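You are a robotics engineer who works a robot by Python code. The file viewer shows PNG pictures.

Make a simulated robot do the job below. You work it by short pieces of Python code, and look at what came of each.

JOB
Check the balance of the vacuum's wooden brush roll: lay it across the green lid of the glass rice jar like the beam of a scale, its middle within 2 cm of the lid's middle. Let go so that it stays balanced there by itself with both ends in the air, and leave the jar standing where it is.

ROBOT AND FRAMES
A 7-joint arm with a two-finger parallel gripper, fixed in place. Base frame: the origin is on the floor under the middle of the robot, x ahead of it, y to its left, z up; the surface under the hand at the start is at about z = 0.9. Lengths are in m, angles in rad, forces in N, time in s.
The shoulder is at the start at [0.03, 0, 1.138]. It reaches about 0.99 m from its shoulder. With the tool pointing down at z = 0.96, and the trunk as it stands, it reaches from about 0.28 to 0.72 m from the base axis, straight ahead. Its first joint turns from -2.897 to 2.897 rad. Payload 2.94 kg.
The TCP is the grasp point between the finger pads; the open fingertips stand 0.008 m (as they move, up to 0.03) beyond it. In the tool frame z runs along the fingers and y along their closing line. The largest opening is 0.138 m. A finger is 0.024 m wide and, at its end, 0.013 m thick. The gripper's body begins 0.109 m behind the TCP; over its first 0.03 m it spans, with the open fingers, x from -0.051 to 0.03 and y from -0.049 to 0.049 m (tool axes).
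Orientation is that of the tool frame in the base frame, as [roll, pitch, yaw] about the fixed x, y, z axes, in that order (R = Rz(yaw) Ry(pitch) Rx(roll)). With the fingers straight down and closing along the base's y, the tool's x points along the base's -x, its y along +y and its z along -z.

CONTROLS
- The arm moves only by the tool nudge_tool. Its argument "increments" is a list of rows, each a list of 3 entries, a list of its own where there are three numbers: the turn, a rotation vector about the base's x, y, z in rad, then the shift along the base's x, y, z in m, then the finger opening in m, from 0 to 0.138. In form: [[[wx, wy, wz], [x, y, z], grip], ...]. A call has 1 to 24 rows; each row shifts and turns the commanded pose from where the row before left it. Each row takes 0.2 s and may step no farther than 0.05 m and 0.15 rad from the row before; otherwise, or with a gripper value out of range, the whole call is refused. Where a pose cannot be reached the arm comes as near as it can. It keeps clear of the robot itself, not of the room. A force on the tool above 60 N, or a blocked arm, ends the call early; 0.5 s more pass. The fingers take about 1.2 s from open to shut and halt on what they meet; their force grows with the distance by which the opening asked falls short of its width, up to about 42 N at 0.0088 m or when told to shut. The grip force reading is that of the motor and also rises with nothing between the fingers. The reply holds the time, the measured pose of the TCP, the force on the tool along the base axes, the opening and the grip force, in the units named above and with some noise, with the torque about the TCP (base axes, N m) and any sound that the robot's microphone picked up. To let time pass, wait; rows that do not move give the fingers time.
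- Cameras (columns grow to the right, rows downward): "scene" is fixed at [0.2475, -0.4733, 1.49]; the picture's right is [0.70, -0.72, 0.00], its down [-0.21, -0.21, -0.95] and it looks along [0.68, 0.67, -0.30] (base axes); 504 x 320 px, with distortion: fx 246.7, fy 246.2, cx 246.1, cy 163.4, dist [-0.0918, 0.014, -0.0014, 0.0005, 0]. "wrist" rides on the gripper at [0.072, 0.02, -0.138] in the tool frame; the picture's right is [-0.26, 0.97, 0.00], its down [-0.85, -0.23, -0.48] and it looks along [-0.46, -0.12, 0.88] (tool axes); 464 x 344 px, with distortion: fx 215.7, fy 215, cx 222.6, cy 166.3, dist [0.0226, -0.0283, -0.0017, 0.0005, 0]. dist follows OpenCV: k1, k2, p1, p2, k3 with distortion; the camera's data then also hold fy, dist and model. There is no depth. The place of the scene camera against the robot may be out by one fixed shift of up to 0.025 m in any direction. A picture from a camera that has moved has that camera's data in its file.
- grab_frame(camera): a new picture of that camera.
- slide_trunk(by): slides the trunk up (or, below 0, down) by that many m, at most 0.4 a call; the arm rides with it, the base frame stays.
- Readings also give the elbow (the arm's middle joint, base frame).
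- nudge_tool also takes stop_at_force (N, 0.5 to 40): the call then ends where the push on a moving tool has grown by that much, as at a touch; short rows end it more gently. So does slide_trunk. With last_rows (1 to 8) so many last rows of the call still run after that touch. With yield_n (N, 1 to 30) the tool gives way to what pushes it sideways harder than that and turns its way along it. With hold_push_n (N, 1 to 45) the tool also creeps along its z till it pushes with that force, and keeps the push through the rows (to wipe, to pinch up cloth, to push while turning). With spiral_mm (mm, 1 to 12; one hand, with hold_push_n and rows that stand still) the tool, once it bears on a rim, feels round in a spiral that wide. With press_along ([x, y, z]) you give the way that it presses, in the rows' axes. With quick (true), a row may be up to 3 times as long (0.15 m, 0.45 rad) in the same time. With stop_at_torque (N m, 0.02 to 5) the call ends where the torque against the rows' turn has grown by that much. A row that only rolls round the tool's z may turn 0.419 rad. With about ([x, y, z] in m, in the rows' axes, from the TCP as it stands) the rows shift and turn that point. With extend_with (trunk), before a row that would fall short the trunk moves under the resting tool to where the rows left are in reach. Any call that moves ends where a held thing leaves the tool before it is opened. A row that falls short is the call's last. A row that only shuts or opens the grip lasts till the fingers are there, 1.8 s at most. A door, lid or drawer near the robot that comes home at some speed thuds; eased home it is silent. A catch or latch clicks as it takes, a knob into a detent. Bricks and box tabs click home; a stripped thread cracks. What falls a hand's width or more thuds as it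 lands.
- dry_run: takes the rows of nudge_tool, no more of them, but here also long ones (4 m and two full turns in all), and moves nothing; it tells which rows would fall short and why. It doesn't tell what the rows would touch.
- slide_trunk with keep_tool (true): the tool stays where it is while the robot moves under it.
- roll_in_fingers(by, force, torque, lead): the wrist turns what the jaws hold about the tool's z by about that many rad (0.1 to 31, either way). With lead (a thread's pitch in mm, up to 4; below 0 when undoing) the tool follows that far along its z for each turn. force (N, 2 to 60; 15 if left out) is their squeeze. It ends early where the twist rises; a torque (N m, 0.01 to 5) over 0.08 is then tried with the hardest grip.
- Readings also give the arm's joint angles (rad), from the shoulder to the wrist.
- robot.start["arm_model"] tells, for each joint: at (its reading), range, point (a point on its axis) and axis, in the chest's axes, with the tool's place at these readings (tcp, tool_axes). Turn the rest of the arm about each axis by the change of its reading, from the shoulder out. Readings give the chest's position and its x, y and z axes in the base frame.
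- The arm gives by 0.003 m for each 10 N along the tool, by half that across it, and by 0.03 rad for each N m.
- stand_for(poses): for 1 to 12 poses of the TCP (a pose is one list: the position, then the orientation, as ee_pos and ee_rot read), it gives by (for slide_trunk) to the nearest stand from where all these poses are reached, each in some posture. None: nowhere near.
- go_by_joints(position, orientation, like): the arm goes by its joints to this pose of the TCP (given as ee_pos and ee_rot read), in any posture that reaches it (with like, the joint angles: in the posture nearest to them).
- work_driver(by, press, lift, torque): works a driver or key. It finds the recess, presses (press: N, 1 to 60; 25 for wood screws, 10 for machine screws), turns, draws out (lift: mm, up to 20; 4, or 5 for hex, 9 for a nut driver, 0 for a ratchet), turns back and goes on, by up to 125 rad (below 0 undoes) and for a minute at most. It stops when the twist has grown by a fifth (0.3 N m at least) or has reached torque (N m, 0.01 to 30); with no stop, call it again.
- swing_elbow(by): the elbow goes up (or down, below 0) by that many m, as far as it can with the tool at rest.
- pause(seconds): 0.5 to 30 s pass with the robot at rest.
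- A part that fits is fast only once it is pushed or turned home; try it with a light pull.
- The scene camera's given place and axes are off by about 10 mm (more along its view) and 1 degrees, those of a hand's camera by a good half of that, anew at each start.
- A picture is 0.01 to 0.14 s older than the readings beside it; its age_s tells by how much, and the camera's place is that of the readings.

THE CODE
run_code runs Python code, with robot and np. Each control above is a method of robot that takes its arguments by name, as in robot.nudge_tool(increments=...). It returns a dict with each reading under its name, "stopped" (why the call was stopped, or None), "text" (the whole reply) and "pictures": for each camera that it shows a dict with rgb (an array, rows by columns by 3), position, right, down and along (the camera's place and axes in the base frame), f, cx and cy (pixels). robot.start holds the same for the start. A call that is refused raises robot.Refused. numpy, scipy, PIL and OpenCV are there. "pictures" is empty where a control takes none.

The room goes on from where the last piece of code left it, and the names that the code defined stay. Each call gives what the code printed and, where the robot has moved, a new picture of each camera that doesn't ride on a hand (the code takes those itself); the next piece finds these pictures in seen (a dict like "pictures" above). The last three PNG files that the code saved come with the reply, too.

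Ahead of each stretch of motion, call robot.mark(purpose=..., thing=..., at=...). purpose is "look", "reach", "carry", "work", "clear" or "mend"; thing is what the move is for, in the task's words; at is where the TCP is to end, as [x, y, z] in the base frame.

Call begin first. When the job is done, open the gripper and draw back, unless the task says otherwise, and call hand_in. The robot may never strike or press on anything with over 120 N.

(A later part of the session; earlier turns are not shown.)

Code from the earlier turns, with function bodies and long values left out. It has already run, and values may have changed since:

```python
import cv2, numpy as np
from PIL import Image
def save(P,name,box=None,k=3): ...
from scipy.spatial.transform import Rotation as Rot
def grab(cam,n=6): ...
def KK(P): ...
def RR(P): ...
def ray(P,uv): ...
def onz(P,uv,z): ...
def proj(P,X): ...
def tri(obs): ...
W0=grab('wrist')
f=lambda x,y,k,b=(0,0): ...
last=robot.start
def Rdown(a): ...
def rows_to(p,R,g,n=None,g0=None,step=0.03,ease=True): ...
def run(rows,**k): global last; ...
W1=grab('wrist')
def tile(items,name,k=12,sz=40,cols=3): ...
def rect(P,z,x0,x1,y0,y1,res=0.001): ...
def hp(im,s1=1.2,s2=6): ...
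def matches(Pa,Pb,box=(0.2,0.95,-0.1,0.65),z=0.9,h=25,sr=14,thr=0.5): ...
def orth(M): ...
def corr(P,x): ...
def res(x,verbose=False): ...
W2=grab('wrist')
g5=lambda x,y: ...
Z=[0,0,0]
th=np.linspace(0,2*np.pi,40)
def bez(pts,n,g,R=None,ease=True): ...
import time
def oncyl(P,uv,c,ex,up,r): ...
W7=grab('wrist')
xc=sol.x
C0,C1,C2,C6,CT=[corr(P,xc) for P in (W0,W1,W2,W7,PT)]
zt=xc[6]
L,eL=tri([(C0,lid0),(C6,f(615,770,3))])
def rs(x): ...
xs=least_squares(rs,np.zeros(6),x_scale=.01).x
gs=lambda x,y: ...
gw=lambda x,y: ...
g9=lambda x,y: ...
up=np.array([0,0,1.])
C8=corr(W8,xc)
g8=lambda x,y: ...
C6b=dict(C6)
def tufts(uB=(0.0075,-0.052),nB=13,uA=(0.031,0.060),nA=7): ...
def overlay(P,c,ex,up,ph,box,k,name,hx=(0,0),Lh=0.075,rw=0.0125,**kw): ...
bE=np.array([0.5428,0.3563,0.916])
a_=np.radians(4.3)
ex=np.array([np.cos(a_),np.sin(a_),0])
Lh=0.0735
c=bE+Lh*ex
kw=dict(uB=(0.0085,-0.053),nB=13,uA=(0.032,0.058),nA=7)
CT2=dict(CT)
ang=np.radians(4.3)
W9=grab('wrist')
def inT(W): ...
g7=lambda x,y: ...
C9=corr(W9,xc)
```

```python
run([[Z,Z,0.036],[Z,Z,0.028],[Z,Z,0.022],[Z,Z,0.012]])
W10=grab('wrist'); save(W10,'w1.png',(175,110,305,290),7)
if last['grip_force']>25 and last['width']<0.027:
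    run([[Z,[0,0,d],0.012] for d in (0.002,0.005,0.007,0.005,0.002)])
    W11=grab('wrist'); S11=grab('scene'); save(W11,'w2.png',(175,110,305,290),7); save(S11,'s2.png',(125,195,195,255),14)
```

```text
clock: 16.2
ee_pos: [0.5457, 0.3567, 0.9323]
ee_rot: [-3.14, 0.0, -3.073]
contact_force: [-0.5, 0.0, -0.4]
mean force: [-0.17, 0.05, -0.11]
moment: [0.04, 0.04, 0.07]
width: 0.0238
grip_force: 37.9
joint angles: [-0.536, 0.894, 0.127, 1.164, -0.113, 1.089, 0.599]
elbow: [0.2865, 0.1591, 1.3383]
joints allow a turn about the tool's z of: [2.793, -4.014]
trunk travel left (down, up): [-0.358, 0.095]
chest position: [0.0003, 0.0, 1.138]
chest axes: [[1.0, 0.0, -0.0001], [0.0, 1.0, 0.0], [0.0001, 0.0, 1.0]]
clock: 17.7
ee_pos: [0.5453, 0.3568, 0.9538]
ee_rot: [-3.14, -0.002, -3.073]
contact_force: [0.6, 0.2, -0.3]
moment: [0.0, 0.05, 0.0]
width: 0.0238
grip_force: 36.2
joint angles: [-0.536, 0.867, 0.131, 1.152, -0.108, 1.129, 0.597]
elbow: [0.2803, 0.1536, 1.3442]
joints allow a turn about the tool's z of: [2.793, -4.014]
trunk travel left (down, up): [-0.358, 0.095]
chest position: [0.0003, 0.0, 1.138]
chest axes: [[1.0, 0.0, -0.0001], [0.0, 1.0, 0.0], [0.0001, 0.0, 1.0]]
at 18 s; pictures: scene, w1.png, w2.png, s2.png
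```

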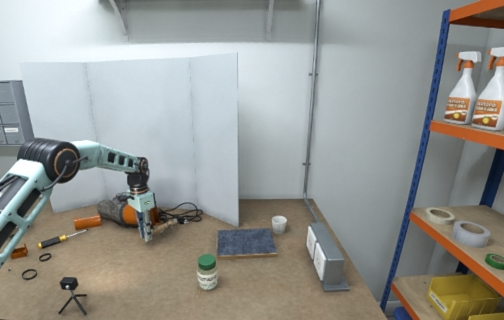

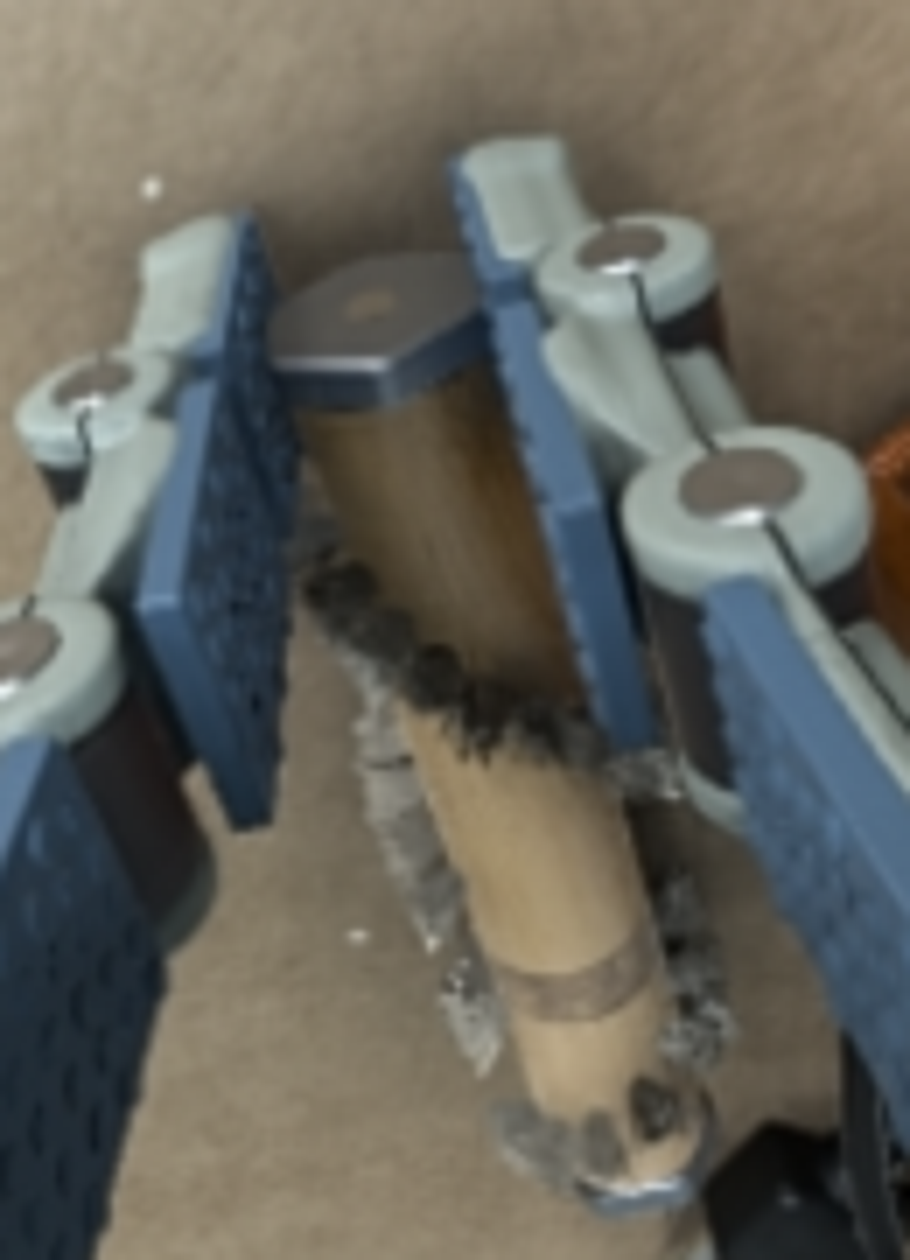

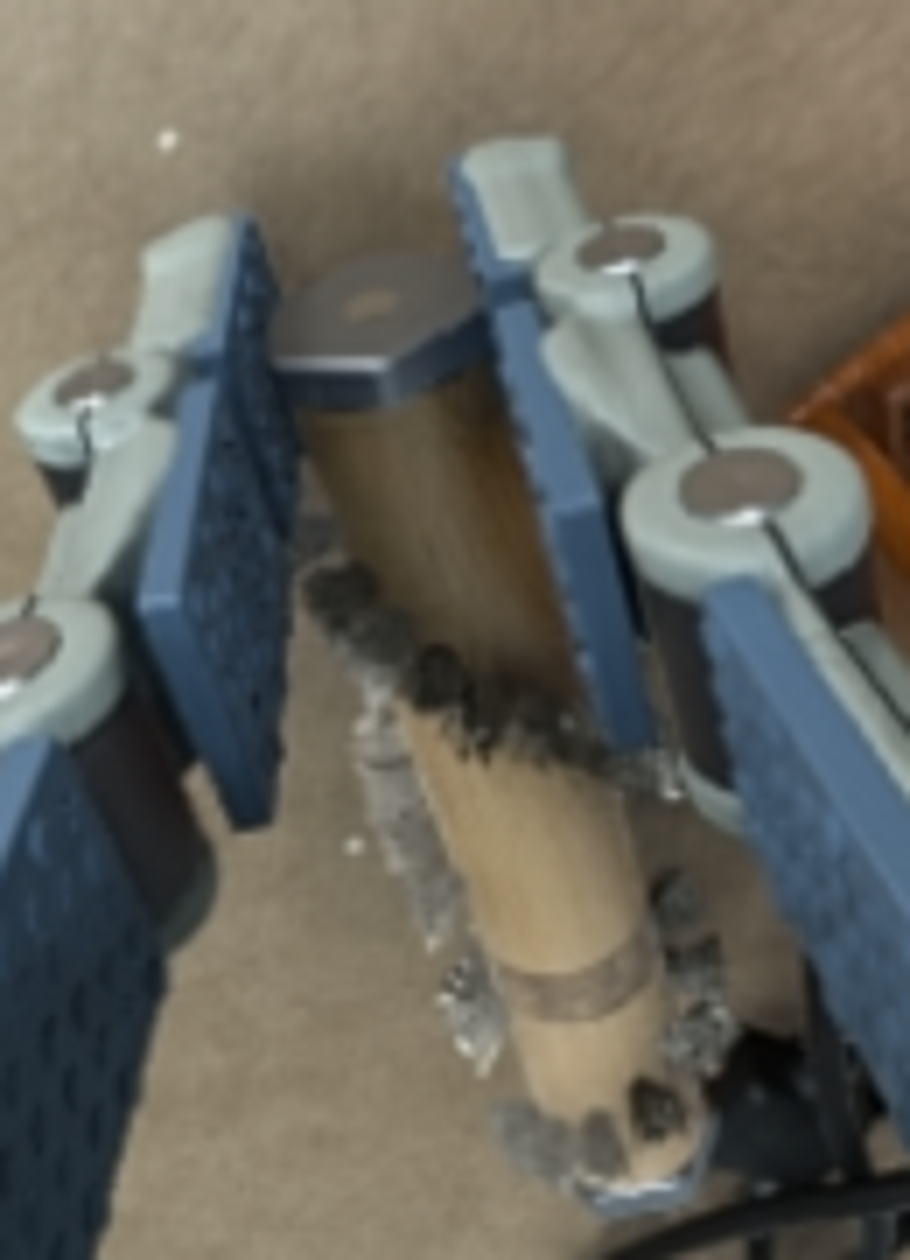

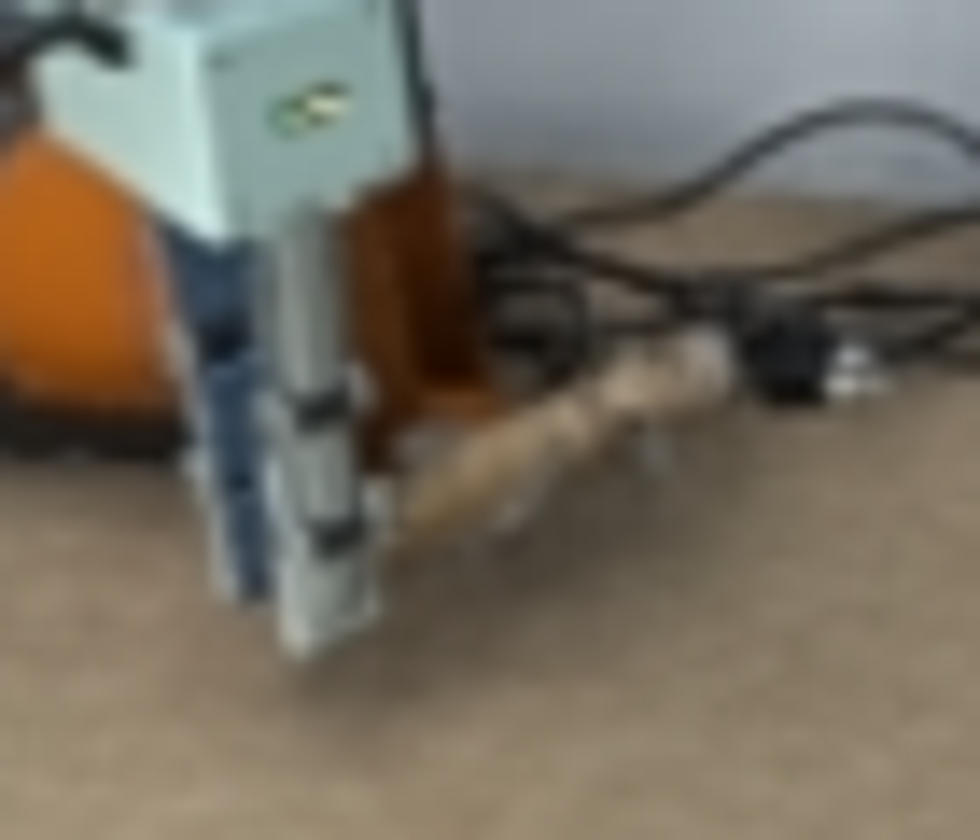

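```python
def cloud(ph0=63,tw=187,rt=0.0025,sph=False):
    P=[]
    for u in np.arange(-0.07,0.0701,0.001):
        for p in np.radians(np.arange(0,360,6)): P.append([u,0.012*np.sin(p),0.012*np.cos(p)])
    T=[(u,p+o) for o in (0,180) for u,p in list(zip(np.linspace(0.009,-0.053,13),ph0+np.linspace(0,tw,13)))+list(zip(np.linspace(0.032,0.058,7),ph0+3+np.linspace(0,tw,7)))]
    for u,p in T:
        p=np.radians(p);d=np.array([0,np.sin(p),np.cos(p)]);t=np.array([0,np.cos(p),-np.sin(p)])
        for a in np.linspace(0,2*np.pi,12,endpoint=False):
            for r in (0.014,0.017,0.019): P.append(np.array([u,0,0])+r*d+rt*(np.cos(a)*t+np.sin(a)*np.array([1,0,0]))*(0.6 if sph and r>0.018 else 1))
    return np.array(P)
Pc=cloud()
for u0 in (0,0.005,0.009):
    out=[]
    for ps in range(-50,21,5):
        s,cc=np.sin(np.radians(ps)),np.cos(np.radians(ps)); y=Pc[:,1]*cc+Pc[:,2]*s; z=-Pc[:,1]*s+Pc[:,2]*cc
        best=(9,0)
        for pit in np.radians(np.arange(-16,16.1,0.5)):
            x2=Pc[:,0]*np.cos(pit)-z*np.sin(pit); z2=Pc[:,0]*np.sin(pit)+z*np.cos(pit)
            m=(x2-u0)**2+y**2<0.0255**2; best=min(best,(-z2[m].min(),np.degrees(pit)))
        out.append(f"{ps}:{best[0]*1000:.1f}/{best[1]:.0f}")
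    print(u0,' '.join(out))
print('lid dia',np.linalg.norm(onz(C0,f(237,555,12,(145,155)),0.99)-onz(C0,f(512,575,12,(145,155)),0.99)))
Rp=Rdown(np.radians(-25))*Rot.from_euler('x',np.radians(11))
def tcp_for(axis_z,xy=L[:2],R=Rp,xt=-0.077): return np.r_[xy,axis_z]-R.apply([xt,0,0.016])
ph=tcp_for(1.035); print(ph)
wv=(Rp*Rot.from_euler('xyz',last['ee_rot']).inv()).as_rotvec()
print(robot.dry_run(increments=[[wv.tolist(),(ph-last['ee_pos']).tolist(),0.012],[Z,[0,0,-0.035],0.012]])['text'])
```

```text
0 -50:17.2/11 -45:17.0/10 -40:16.7/10 -35:16.6/7 -30:16.4/5 -25:16.0/3 -20:15.6/0 -15:15.1/-4 -10:14.8/-6 -5:15.2/-7 0:15.4/-7 5:15.6/-8 10:15.9/-8 15:15.8/-8 20:16.1/-9
0.005 -50:16.9/13 -45:16.7/12 -40:16.4/12 -35:16.1/10 -30:15.6/10 -25:15.1/8 -20:14.5/6 -15:14.1/3 -10:13.7/-2 -5:14.1/-4 0:14.8/-5 5:15.3/-6 10:15.8/-6 15:16.1/-7 20:16.3/-8
0.009 -50:16.6/14 -45:16.3/14 -40:16.1/14 -35:15.8/12 -30:15.4/11 -25:14.8/10 -20:14.3/7 -15:13.6/6 -10:12.9/3 -5:12.1/0 0:12.8/-1 5:13.7/-2 10:14.4/-4 15:15.1/-5 20:15.7/-6
lid dia 0.05288229798334597
[0.5201 0.0537 1.0507]
every row is in reach
at 18 s; pictures: scene
```

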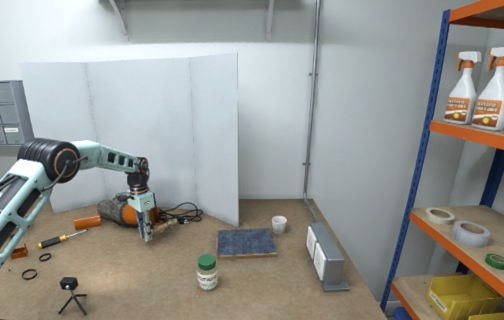

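```python
Rp=Rdown(np.radians(-25))*Rot.from_euler('x',np.radians(8))
ph=tcp_for(1.03,R=Rp,xt=-0.078)
robot.mark(purpose='carry',thing='wooden brush roll',at=tcp_for(1.004,R=Rp,xt=-0.078).tolist())
run(bez([[0.545,0.335,1.06],[0.522,0.07,1.10],ph],20,0.012,R=Rp))
st12=last; W12=grab('wrist'); S12=grab('scene')
save(W12,'w.png'); save(W12,'w1.png',(175,110,305,290),7); save(S12,'s2.png',(160,220,255,300),12)
```

```text
clock: 22.1
ee_pos: [0.5185, 0.0539, 1.0454]
ee_rot: [-3.008, 0.001, 2.711]
contact_force: [0.2, 0.3, -0.1]
moment: [0.05, 0.04, 0.03]
width: 0.0237
grip_force: 36.0
joint angles: [-0.225, 0.447, -0.073, 1.609, -0.087, 1.164, 0.628]
elbow: [0.2128, 0.037, 1.4484]
joints allow a turn about the tool's z of: [3.316, -4.363]
trunk travel left (down, up): [-0.358, 0.095]
chest position: [0.0003, 0.0, 1.138]
chest axes: [[1.0, 0.0, 0.0], [0.0, 1.0, 0.0], [0.0, 0.0, 1.0]]
at 22 s; pictures: scene, w.png, w1.png, s2.png
```

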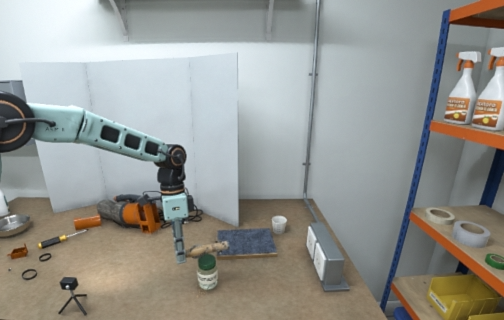

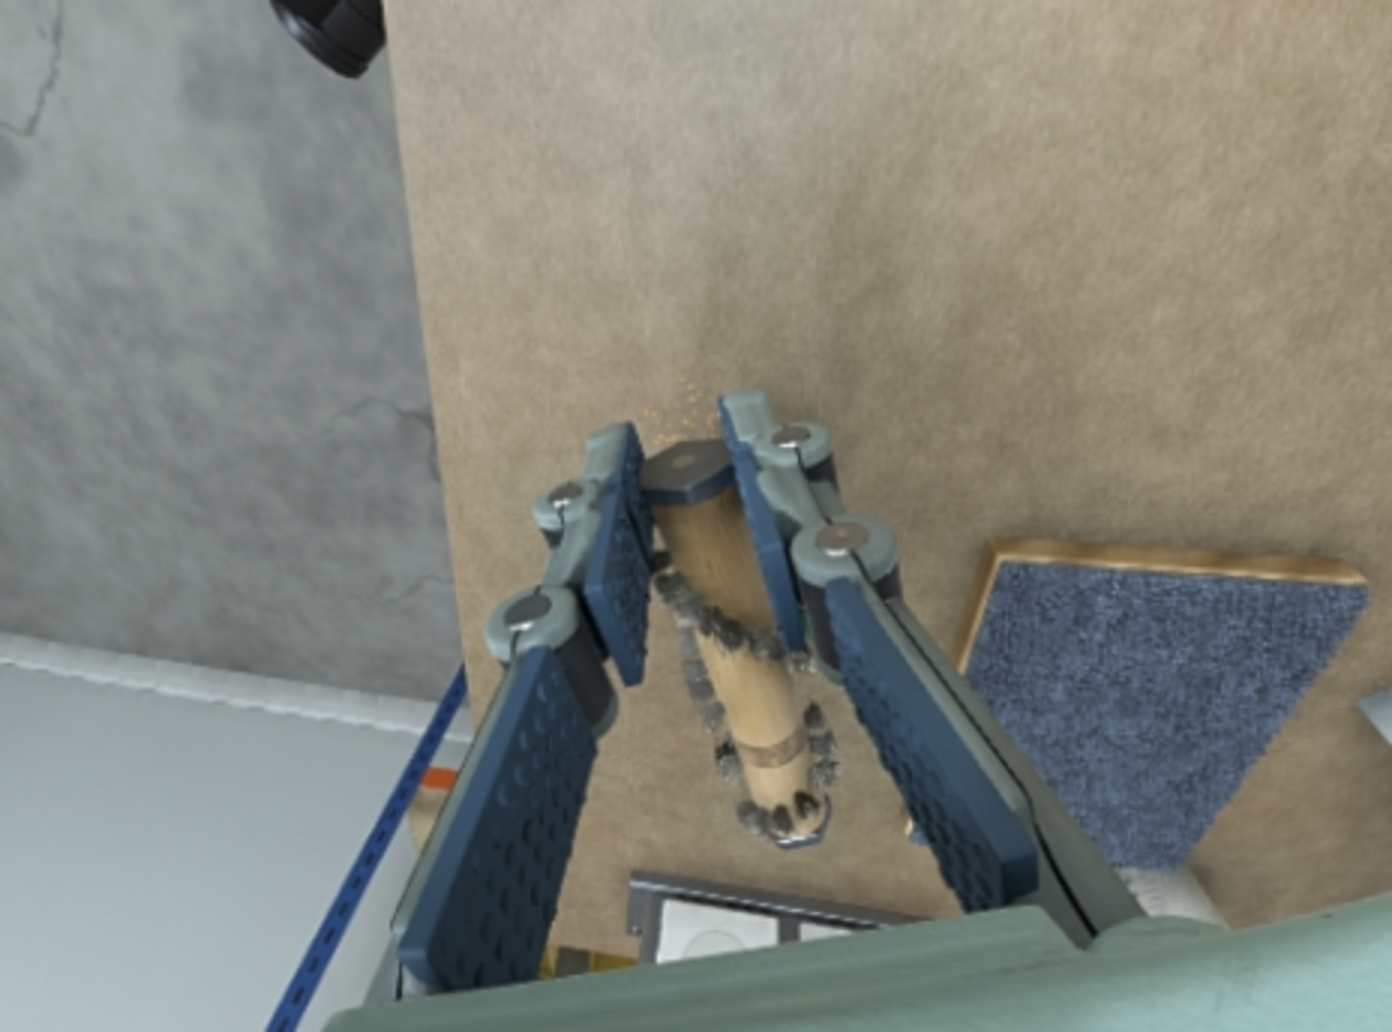

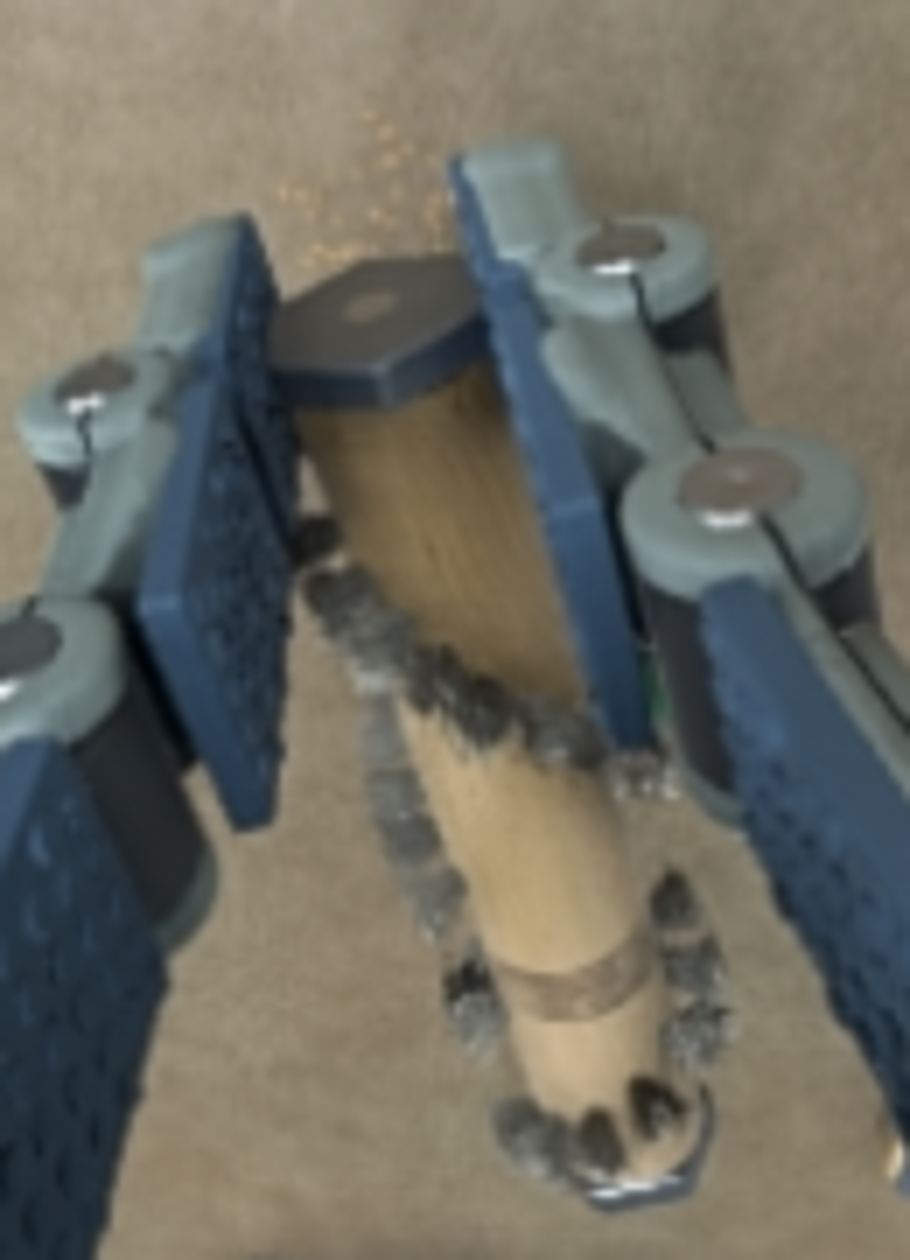

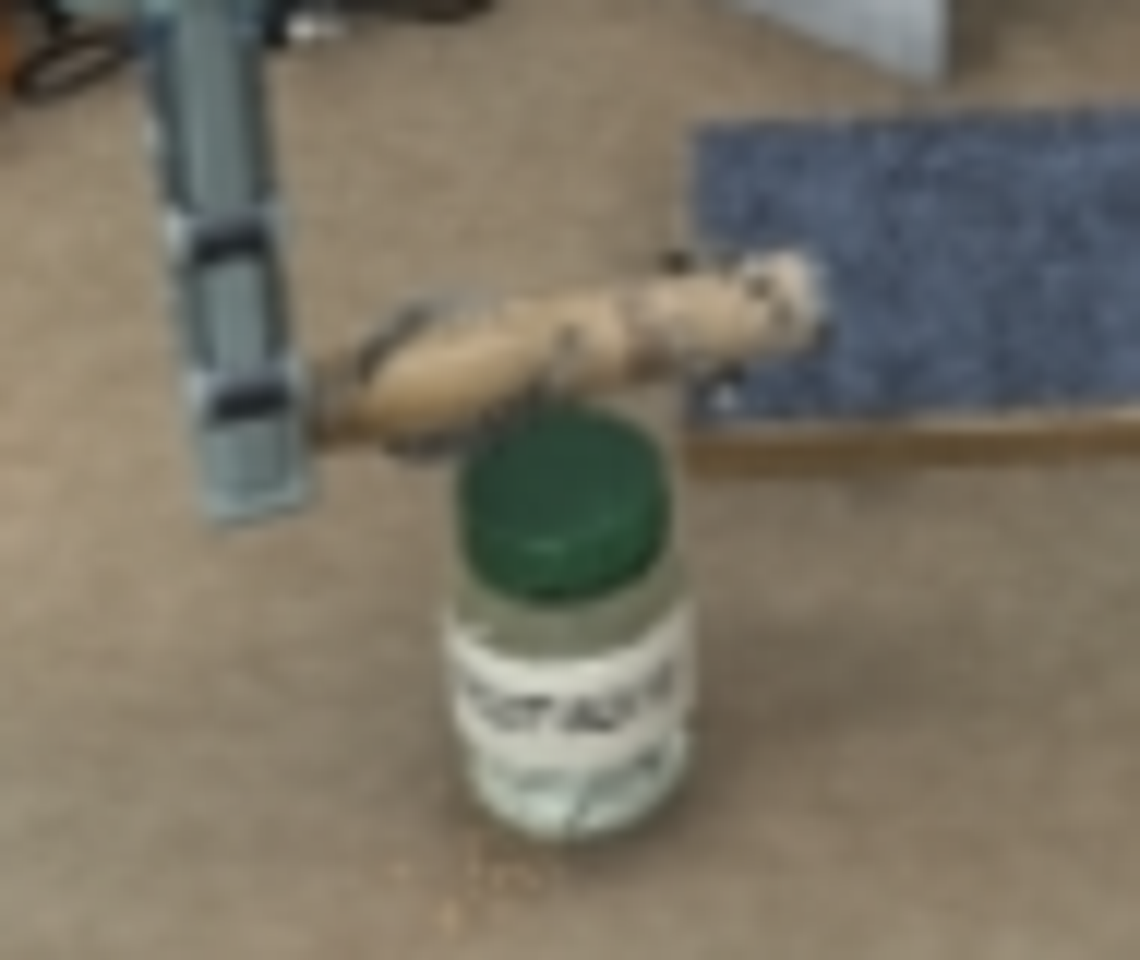

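```python
C12=corr(W12,xc)
def toT(C,X): return CT['position']+(np.atleast_2d(X)-C['position'])@RR(C)@RR(CT).T
for Wx,Cx in ((W0,C0),(W7,C6),(W1,C1)):
    m=matches(Wx,W12,box=(0.3,0.85,-0.15,0.35)); 
    e=np.array([(onz(C12,k[1],zt)-onz(Cx,k[0],zt)) for k in m]); print(len(m),e.mean(0),e.std(0),'lid in tool',toT(C12,L+e.mean(0)))
    if Wx is W7: Ln=L+e.mean(0)
R12=Rot.from_euler('xyz',st12['ee_rot'])
print('aim point in base',st12['ee_pos']+R12.apply([-0.078,0,0.016]),'lid',Ln)
def draw(P,curves,box,k,name):
    im=np.array(Image.fromarray(P['rgb']).crop(box).resize(((box[2]-box[0])*k,(box[3]-box[1])*k),Image.BICUBIC))
    for X in curves: cv2.polylines(im,[((proj(P,X)-box[:2]+.5)*k).astype(np.int32)],False,(255,0,0),1)
    Image.fromarray(im).save(name)
circ=lambda c,r=0.0264: c+np.c_[r*np.cos(th),r*np.sin(th),0*th]
draw(C12,[circ(Ln)],(175,110,305,290),7,'o1.png')
ring=lambda x,st: st['ee_pos']+Rot.from_euler('xyz',st['ee_rot']).apply(np.c_[x+0*th,0.012*np.cos(th),0.016+0.012*np.sin(th)])
draw(corr(S12,xs),[circ(L),ring(0.0033,st12),ring(-0.071,st12),ring(-0.145,st12)],(160,220,255,300),12,'o2.png')
```

```text
37 [ 0.0014 -0.0002  0.    ] [0.0002 0.0001 0.    ] lid in tool [[-0.0778  0.0064  0.0545]]
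8 [0.0011 0.0001 0.    ] [0.0001 0.0004 0.    ] lid in tool [[-0.0774  0.0066  0.0545]]
24 [ 0.0007 -0.0008  0.    ] [0.0001 0.0001 0.    ] lid in tool [[-0.0775  0.0055  0.0546]]
aim point in base [0.5885 0.0194 1.0296] lid [0.5897 0.0186 0.9901]
at 22 s; pictures: o1.png, o2.png
```

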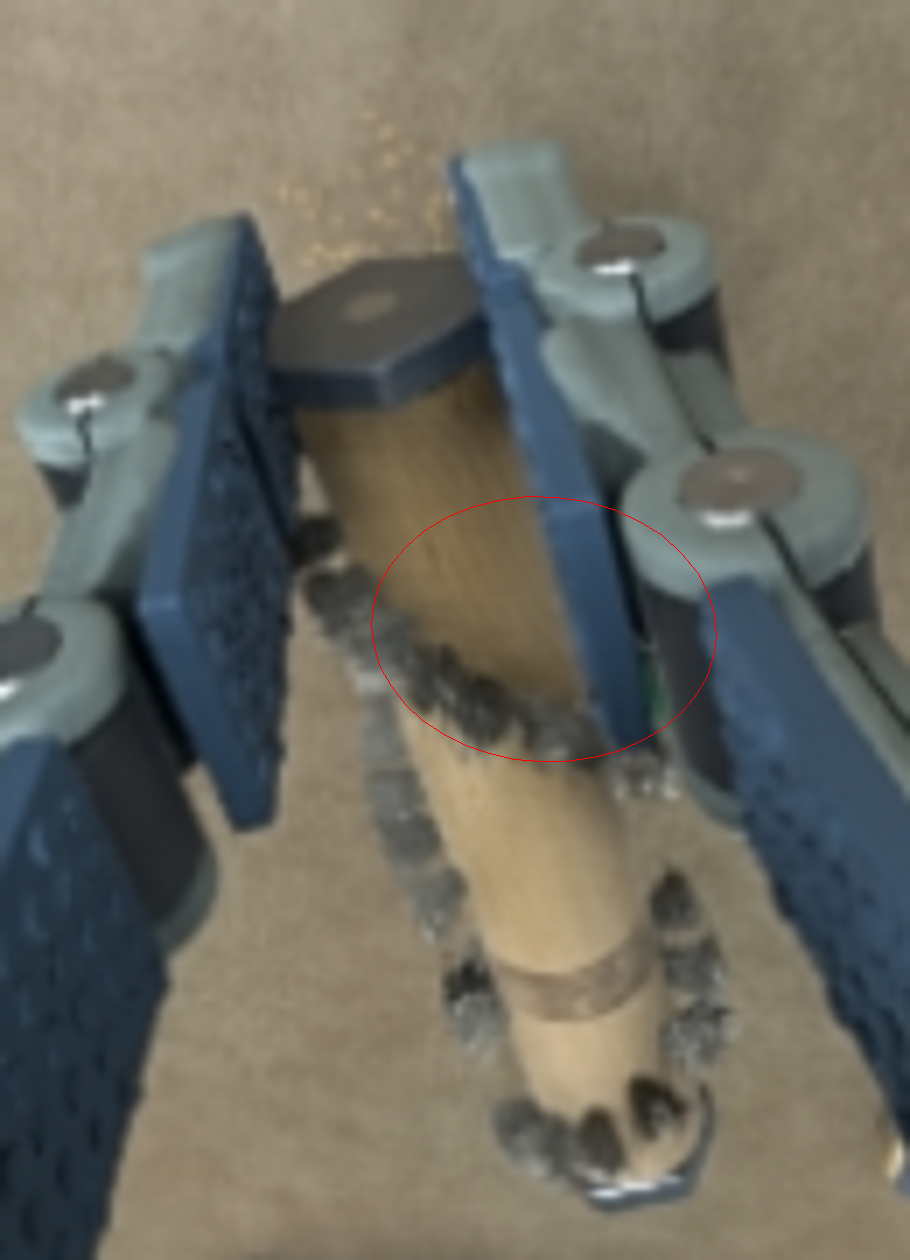

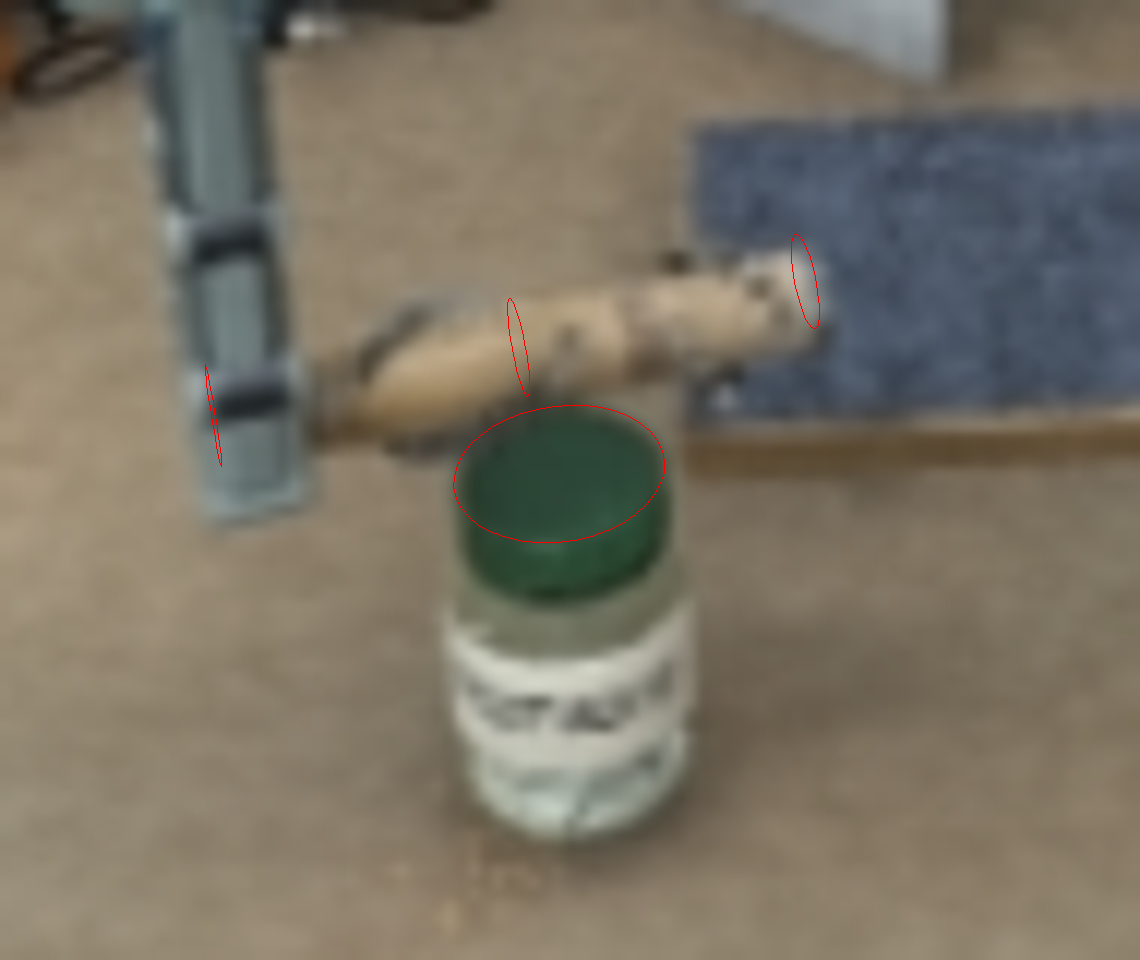

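```python
rows=[[Z,[-0.0001,0.0003,-d],0.012] for d in (0.003,0.005,0.005,0.003)]+[[Z,[0,0,-0.0015],0.012]]+[[Z,[0,0,-0.0007],0.012]]*19
run(rows,stop_at_force=1.5)
st13=last; W13=grab('wrist'); S13=grab('scene')
save(W13,'w1.png',(175,110,305,290),7); save(S13,'s2.png',(160,220,255,300),12)
```

```text
clock: 25.2
ee_pos: [0.5183, 0.0547, 1.0237]
ee_rot: [-3.008, 0.001, 2.711]
contact_force: [0.3, 0.7, 0.6]
moment: [0.01, 0.03, 0.01]
width: 0.0237
grip_force: 35.9
joint angles: [-0.229, 0.471, -0.072, 1.641, -0.089, 1.108, 0.637]
elbow: [0.2169, 0.0421, 1.4453]
joints allow a turn about the tool's z of: [3.316, -4.363]
trunk travel left (down, up): [-0.358, 0.095]
chest position: [0.0003, 0.0, 1.138]
chest axes: [[1.0, 0.0, 0.0], [0.0, 1.0, 0.0], [0.0, 0.0, 1.0]]
stopped in row 13: the force on the tool changed by as much as was asked; the commanded pose now lies on the row's line, as far along as the tool got
at 25 s; pictures: scene, w1.png, s2.png
```

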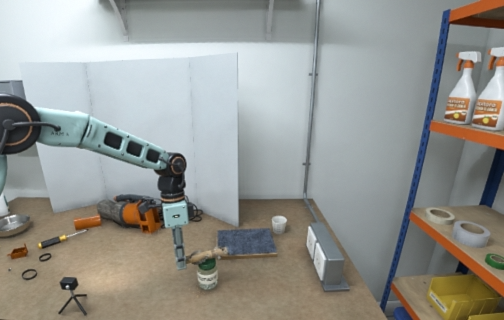

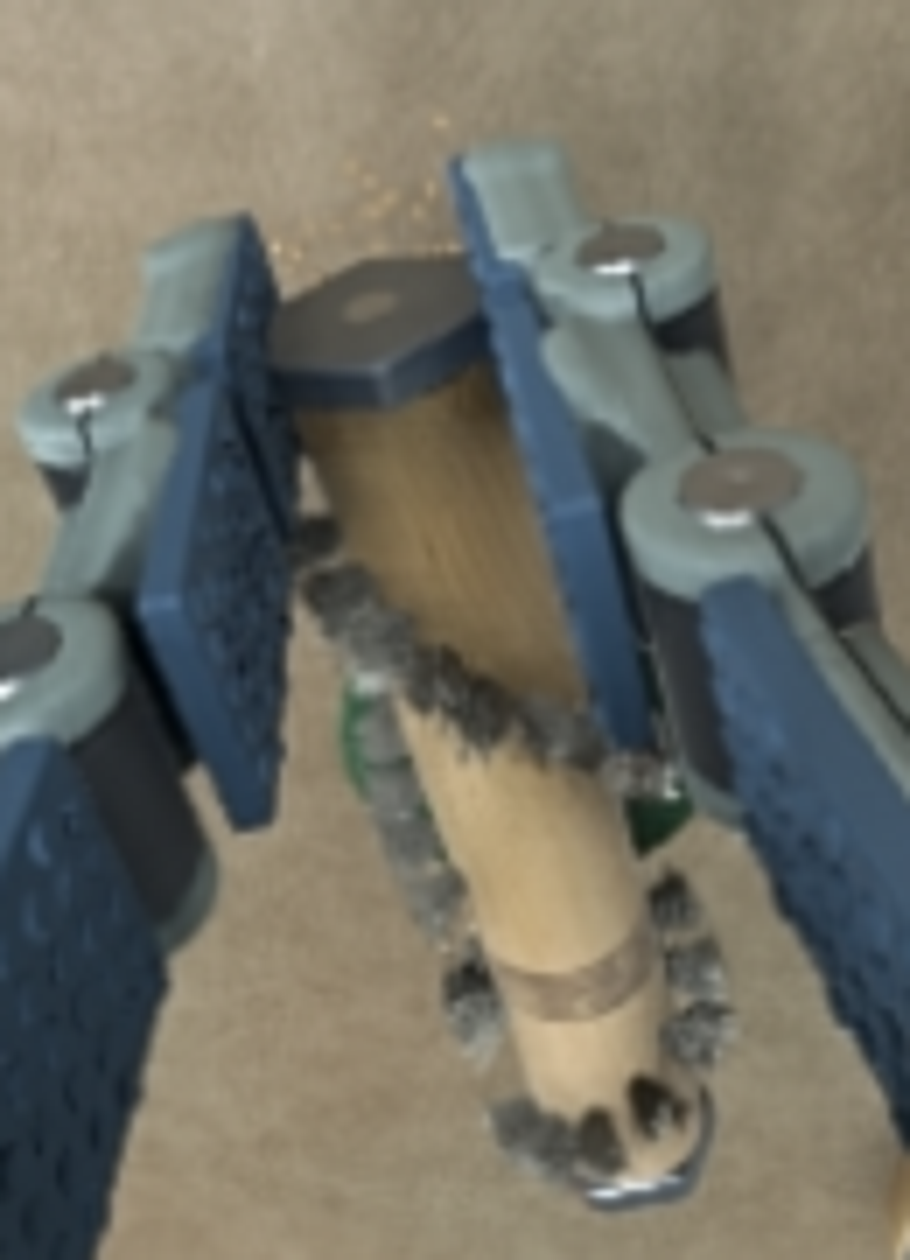

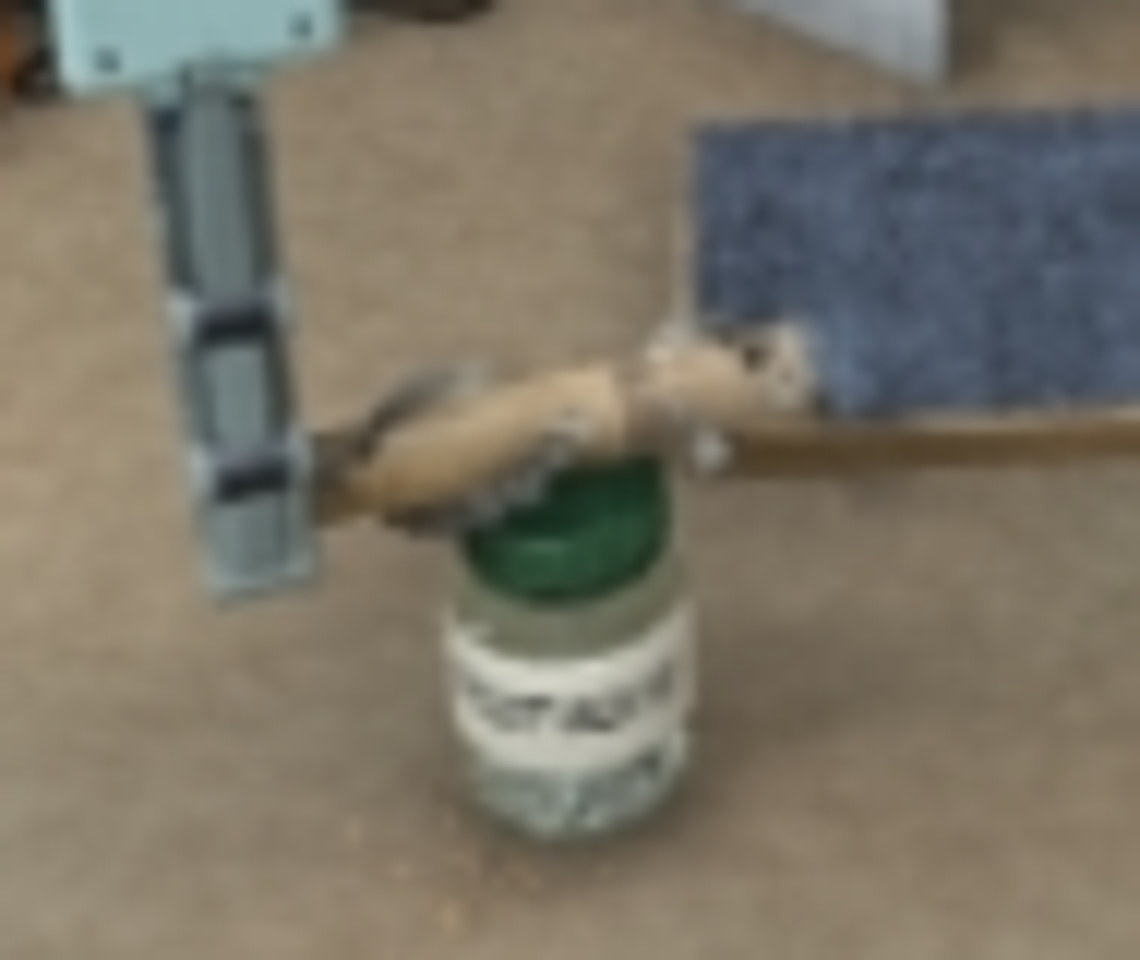

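```python
p=robot.pause(seconds=1.5); print(p['text'])
C13=corr(W13,xc)
m=matches(W12,W13,box=(0.35,0.75,-0.1,0.35)); e=np.array([(onz(C13,k[1],zt)-onz(C12,k[0],zt)) for k in m]); print(len(m),e.mean(0),e.std(0))
print('lid in tool',toT(C13,Ln+e.mean(0)))
draw(C13,[circ(Ln+e.mean(0))],(205,185,295,260),12,'o1.png')
```

```text
clock: 26.8
ee_pos: [0.5183, 0.0547, 1.0237]
ee_rot: [-3.008, 0.001, 2.711]
contact_force: [-0.2, -0.1, -0.1]
mean force: [0.09, -0.11, -0.62]
moment: [0.02, 0.04, -0.01]
width: 0.0237
grip_force: 36.1
joint angles: [-0.229, 0.471, -0.072, 1.641, -0.089, 1.108, 0.637]
elbow: [0.2169, 0.0421, 1.4453]
trunk travel left (down, up): [-0.358, 0.095]
chest position: [0.0003, 0.0, 1.138]
chest axes: [[1.0, 0.0, 0.0], [0.0, 1.0, 0.0], [0.0, 0.0, 1.0]]
31 [-0.0011  0.0007  0.    ] [0.0001 0.0002 0.    ]
lid in tool [[-0.0781  0.0018  0.0325]]
at 27 s; pictures: scene, o1.png
```

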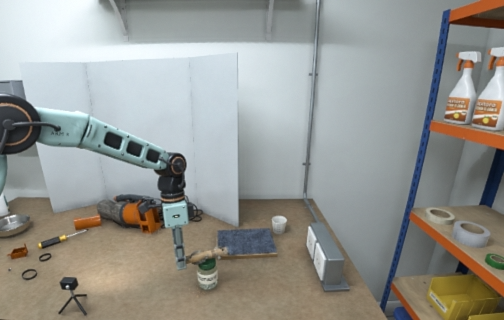

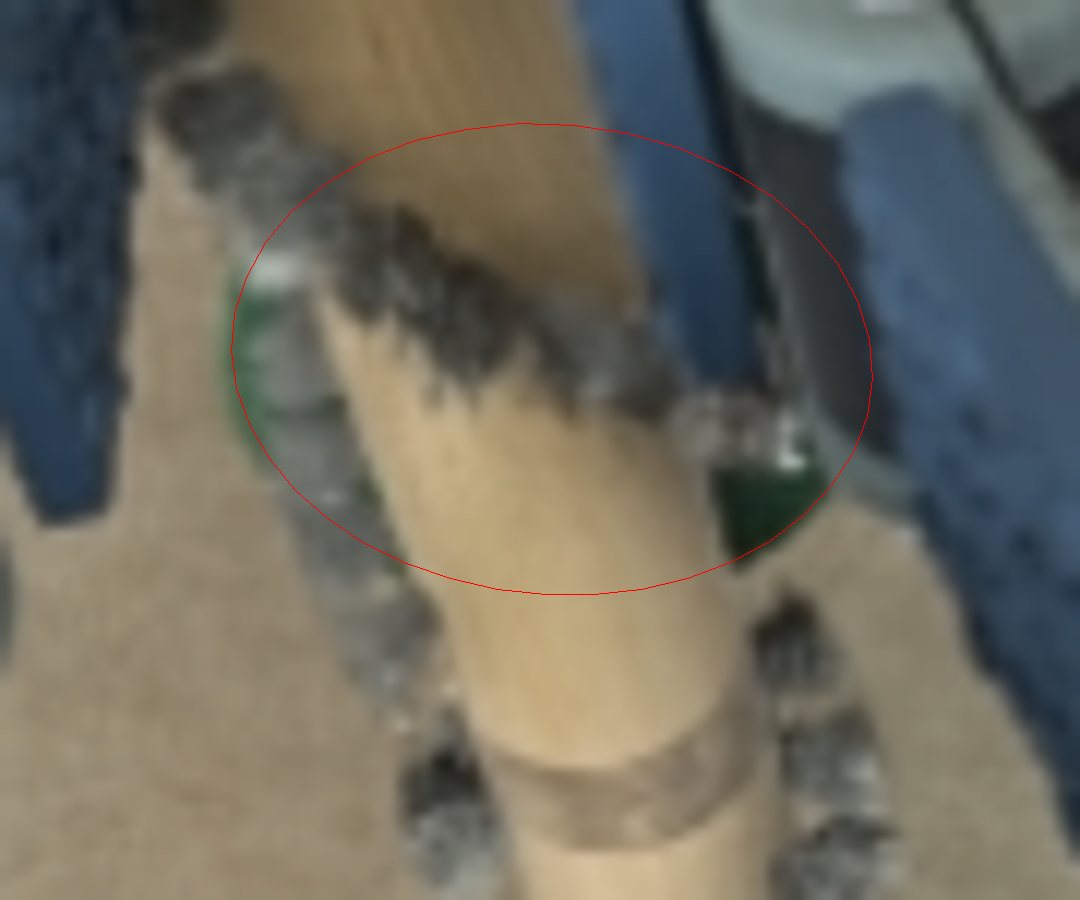

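```python
run([[Z,[0,0,-0.0005],0.012]]*9+[[Z,Z,0.012]]*3,stop_at_force=2.5)
p=robot.pause(seconds=1.0); print(p['text']); last=p
st14=last; W14=grab('wrist'); S14=grab('scene')
save(W14,'w1.png',(175,110,305,290),7); save(S14,'s2.png',(160,220,255,300),12)
```

```text
clock: 28.7
ee_pos: [0.5194, 0.0554, 1.0216]
ee_rot: [-3.007, 0.006, 2.711]
contact_force: [0.6, 0.3, 0.1]
moment: [0.01, 0.02, 0.03]
width: 0.0237
grip_force: 35.4
joint angles: [-0.23, 0.469, -0.073, 1.648, -0.091, 1.098, 0.639]
elbow: [0.2198, 0.0431, 1.4426]
joints allow a turn about the tool's z of: [3.316, -4.363]
trunk travel left (down, up): [-0.358, 0.095]
chest position: [0.0003, 0.0, 1.138]
chest axes: [[1.0, 0.0, 0.0], [0.0, 1.0, 0.0], [0.0, 0.0, 1.0]]
stopped in row 7: the force on the tool changed by as much as was asked; the commanded pose now lies on the row's line, as far along as the tool got
clock: 29.7
ee_pos: [0.5196, 0.0555, 1.0216]
ee_rot: [-3.007, 0.006, 2.713]
contact_force: [-0.6, -0.5, -0.8]
mean force: [-0.28, -0.39, -0.58]
moment: [0.0, 0.03, 0.0]
width: 0.0237
grip_force: 35.8
joint angles: [-0.23, 0.469, -0.072, 1.648, -0.091, 1.098, 0.639]
elbow: [0.2198, 0.0431, 1.4426]
trunk travel left (down, up): [-0.358, 0.095]
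chest position: [0.0004, 0.0, 1.138]
chest axes: [[1.0, 0.0, -0.0001], [0.0, 1.0, 0.0], [0.0001, 0.0, 1.0]]
at 30 s; pictures: scene, w1.png, s2.png
```

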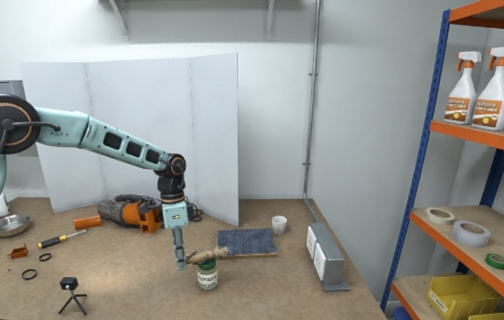

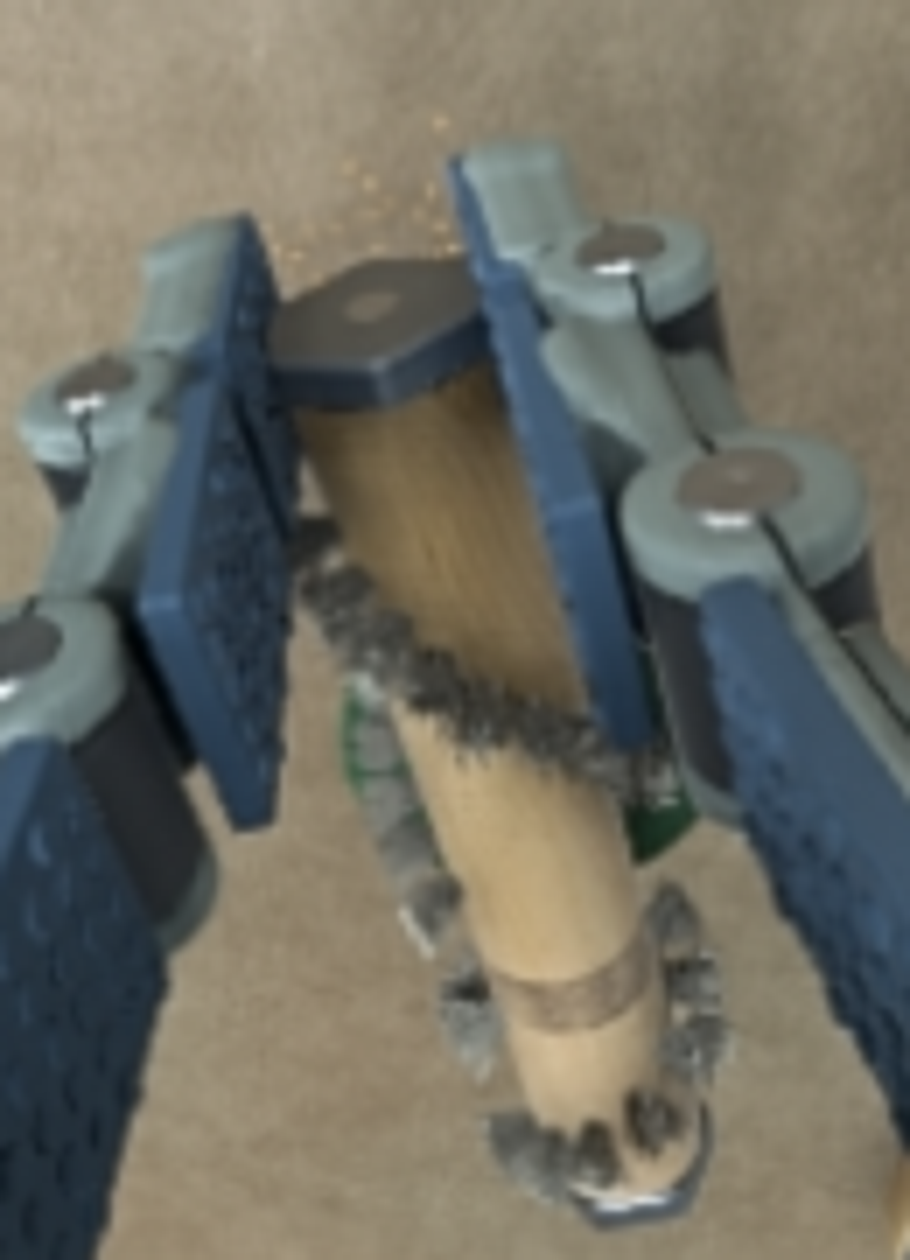

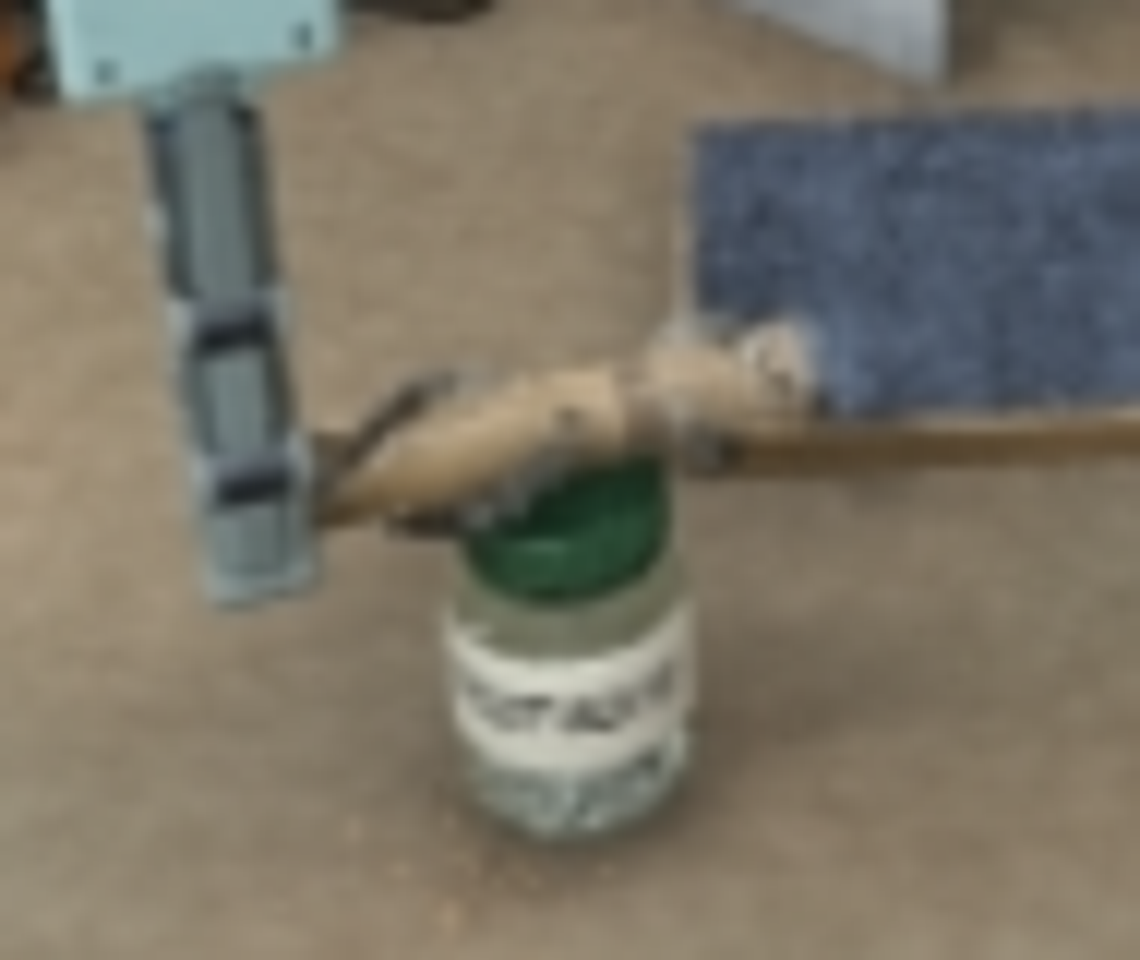

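```python
robot.mark(purpose='clear',thing='wooden brush roll',at=[0.46,0.083,1.13])
run([[Z,Z,0.017],[Z,Z,0.021],[Z,Z,0.0245],[Z,Z,0.028],[Z,Z,0.031],[Z,Z,0.031],[Z,Z,0.031]])
Wa=robot.grab_frame(camera='wrist')['pictures']['wrist']; time.sleep(1.5)
st15=last; W15=grab('wrist'); S15=grab('scene')
save(Wa,'w0.png',(175,110,305,290),7); save(W15,'w1.png',(175,110,305,290),7); save(S15,'s2.png',(160,220,255,300),12)
```

```text
clock: 31.4
ee_pos: [0.5197, 0.0555, 1.022]
ee_rot: [-3.003, 0.003, 2.703]
contact_force: [0.3, -0.9, 0.3]
mean force: [0.06, -0.03, -0.18]
moment: [0.03, -0.01, 0.01]
width: 0.0309
grip_force: 0.1
joint angles: [-0.232, 0.475, -0.075, 1.641, -0.093, 1.108, 0.648]
elbow: [0.2222, 0.0448, 1.4425]
joints allow a turn about the tool's z of: [3.316, -4.363]
trunk travel left (down, up): [-0.358, 0.095]
chest position: [0.0003, 0.0, 1.138]
chest axes: [[1.0, 0.0, 0.0], [0.0, 1.0, 0.0], [0.0, 0.0, 1.0]]
at 31 s; pictures: scene, w0.png, w1.png, s2.png
```

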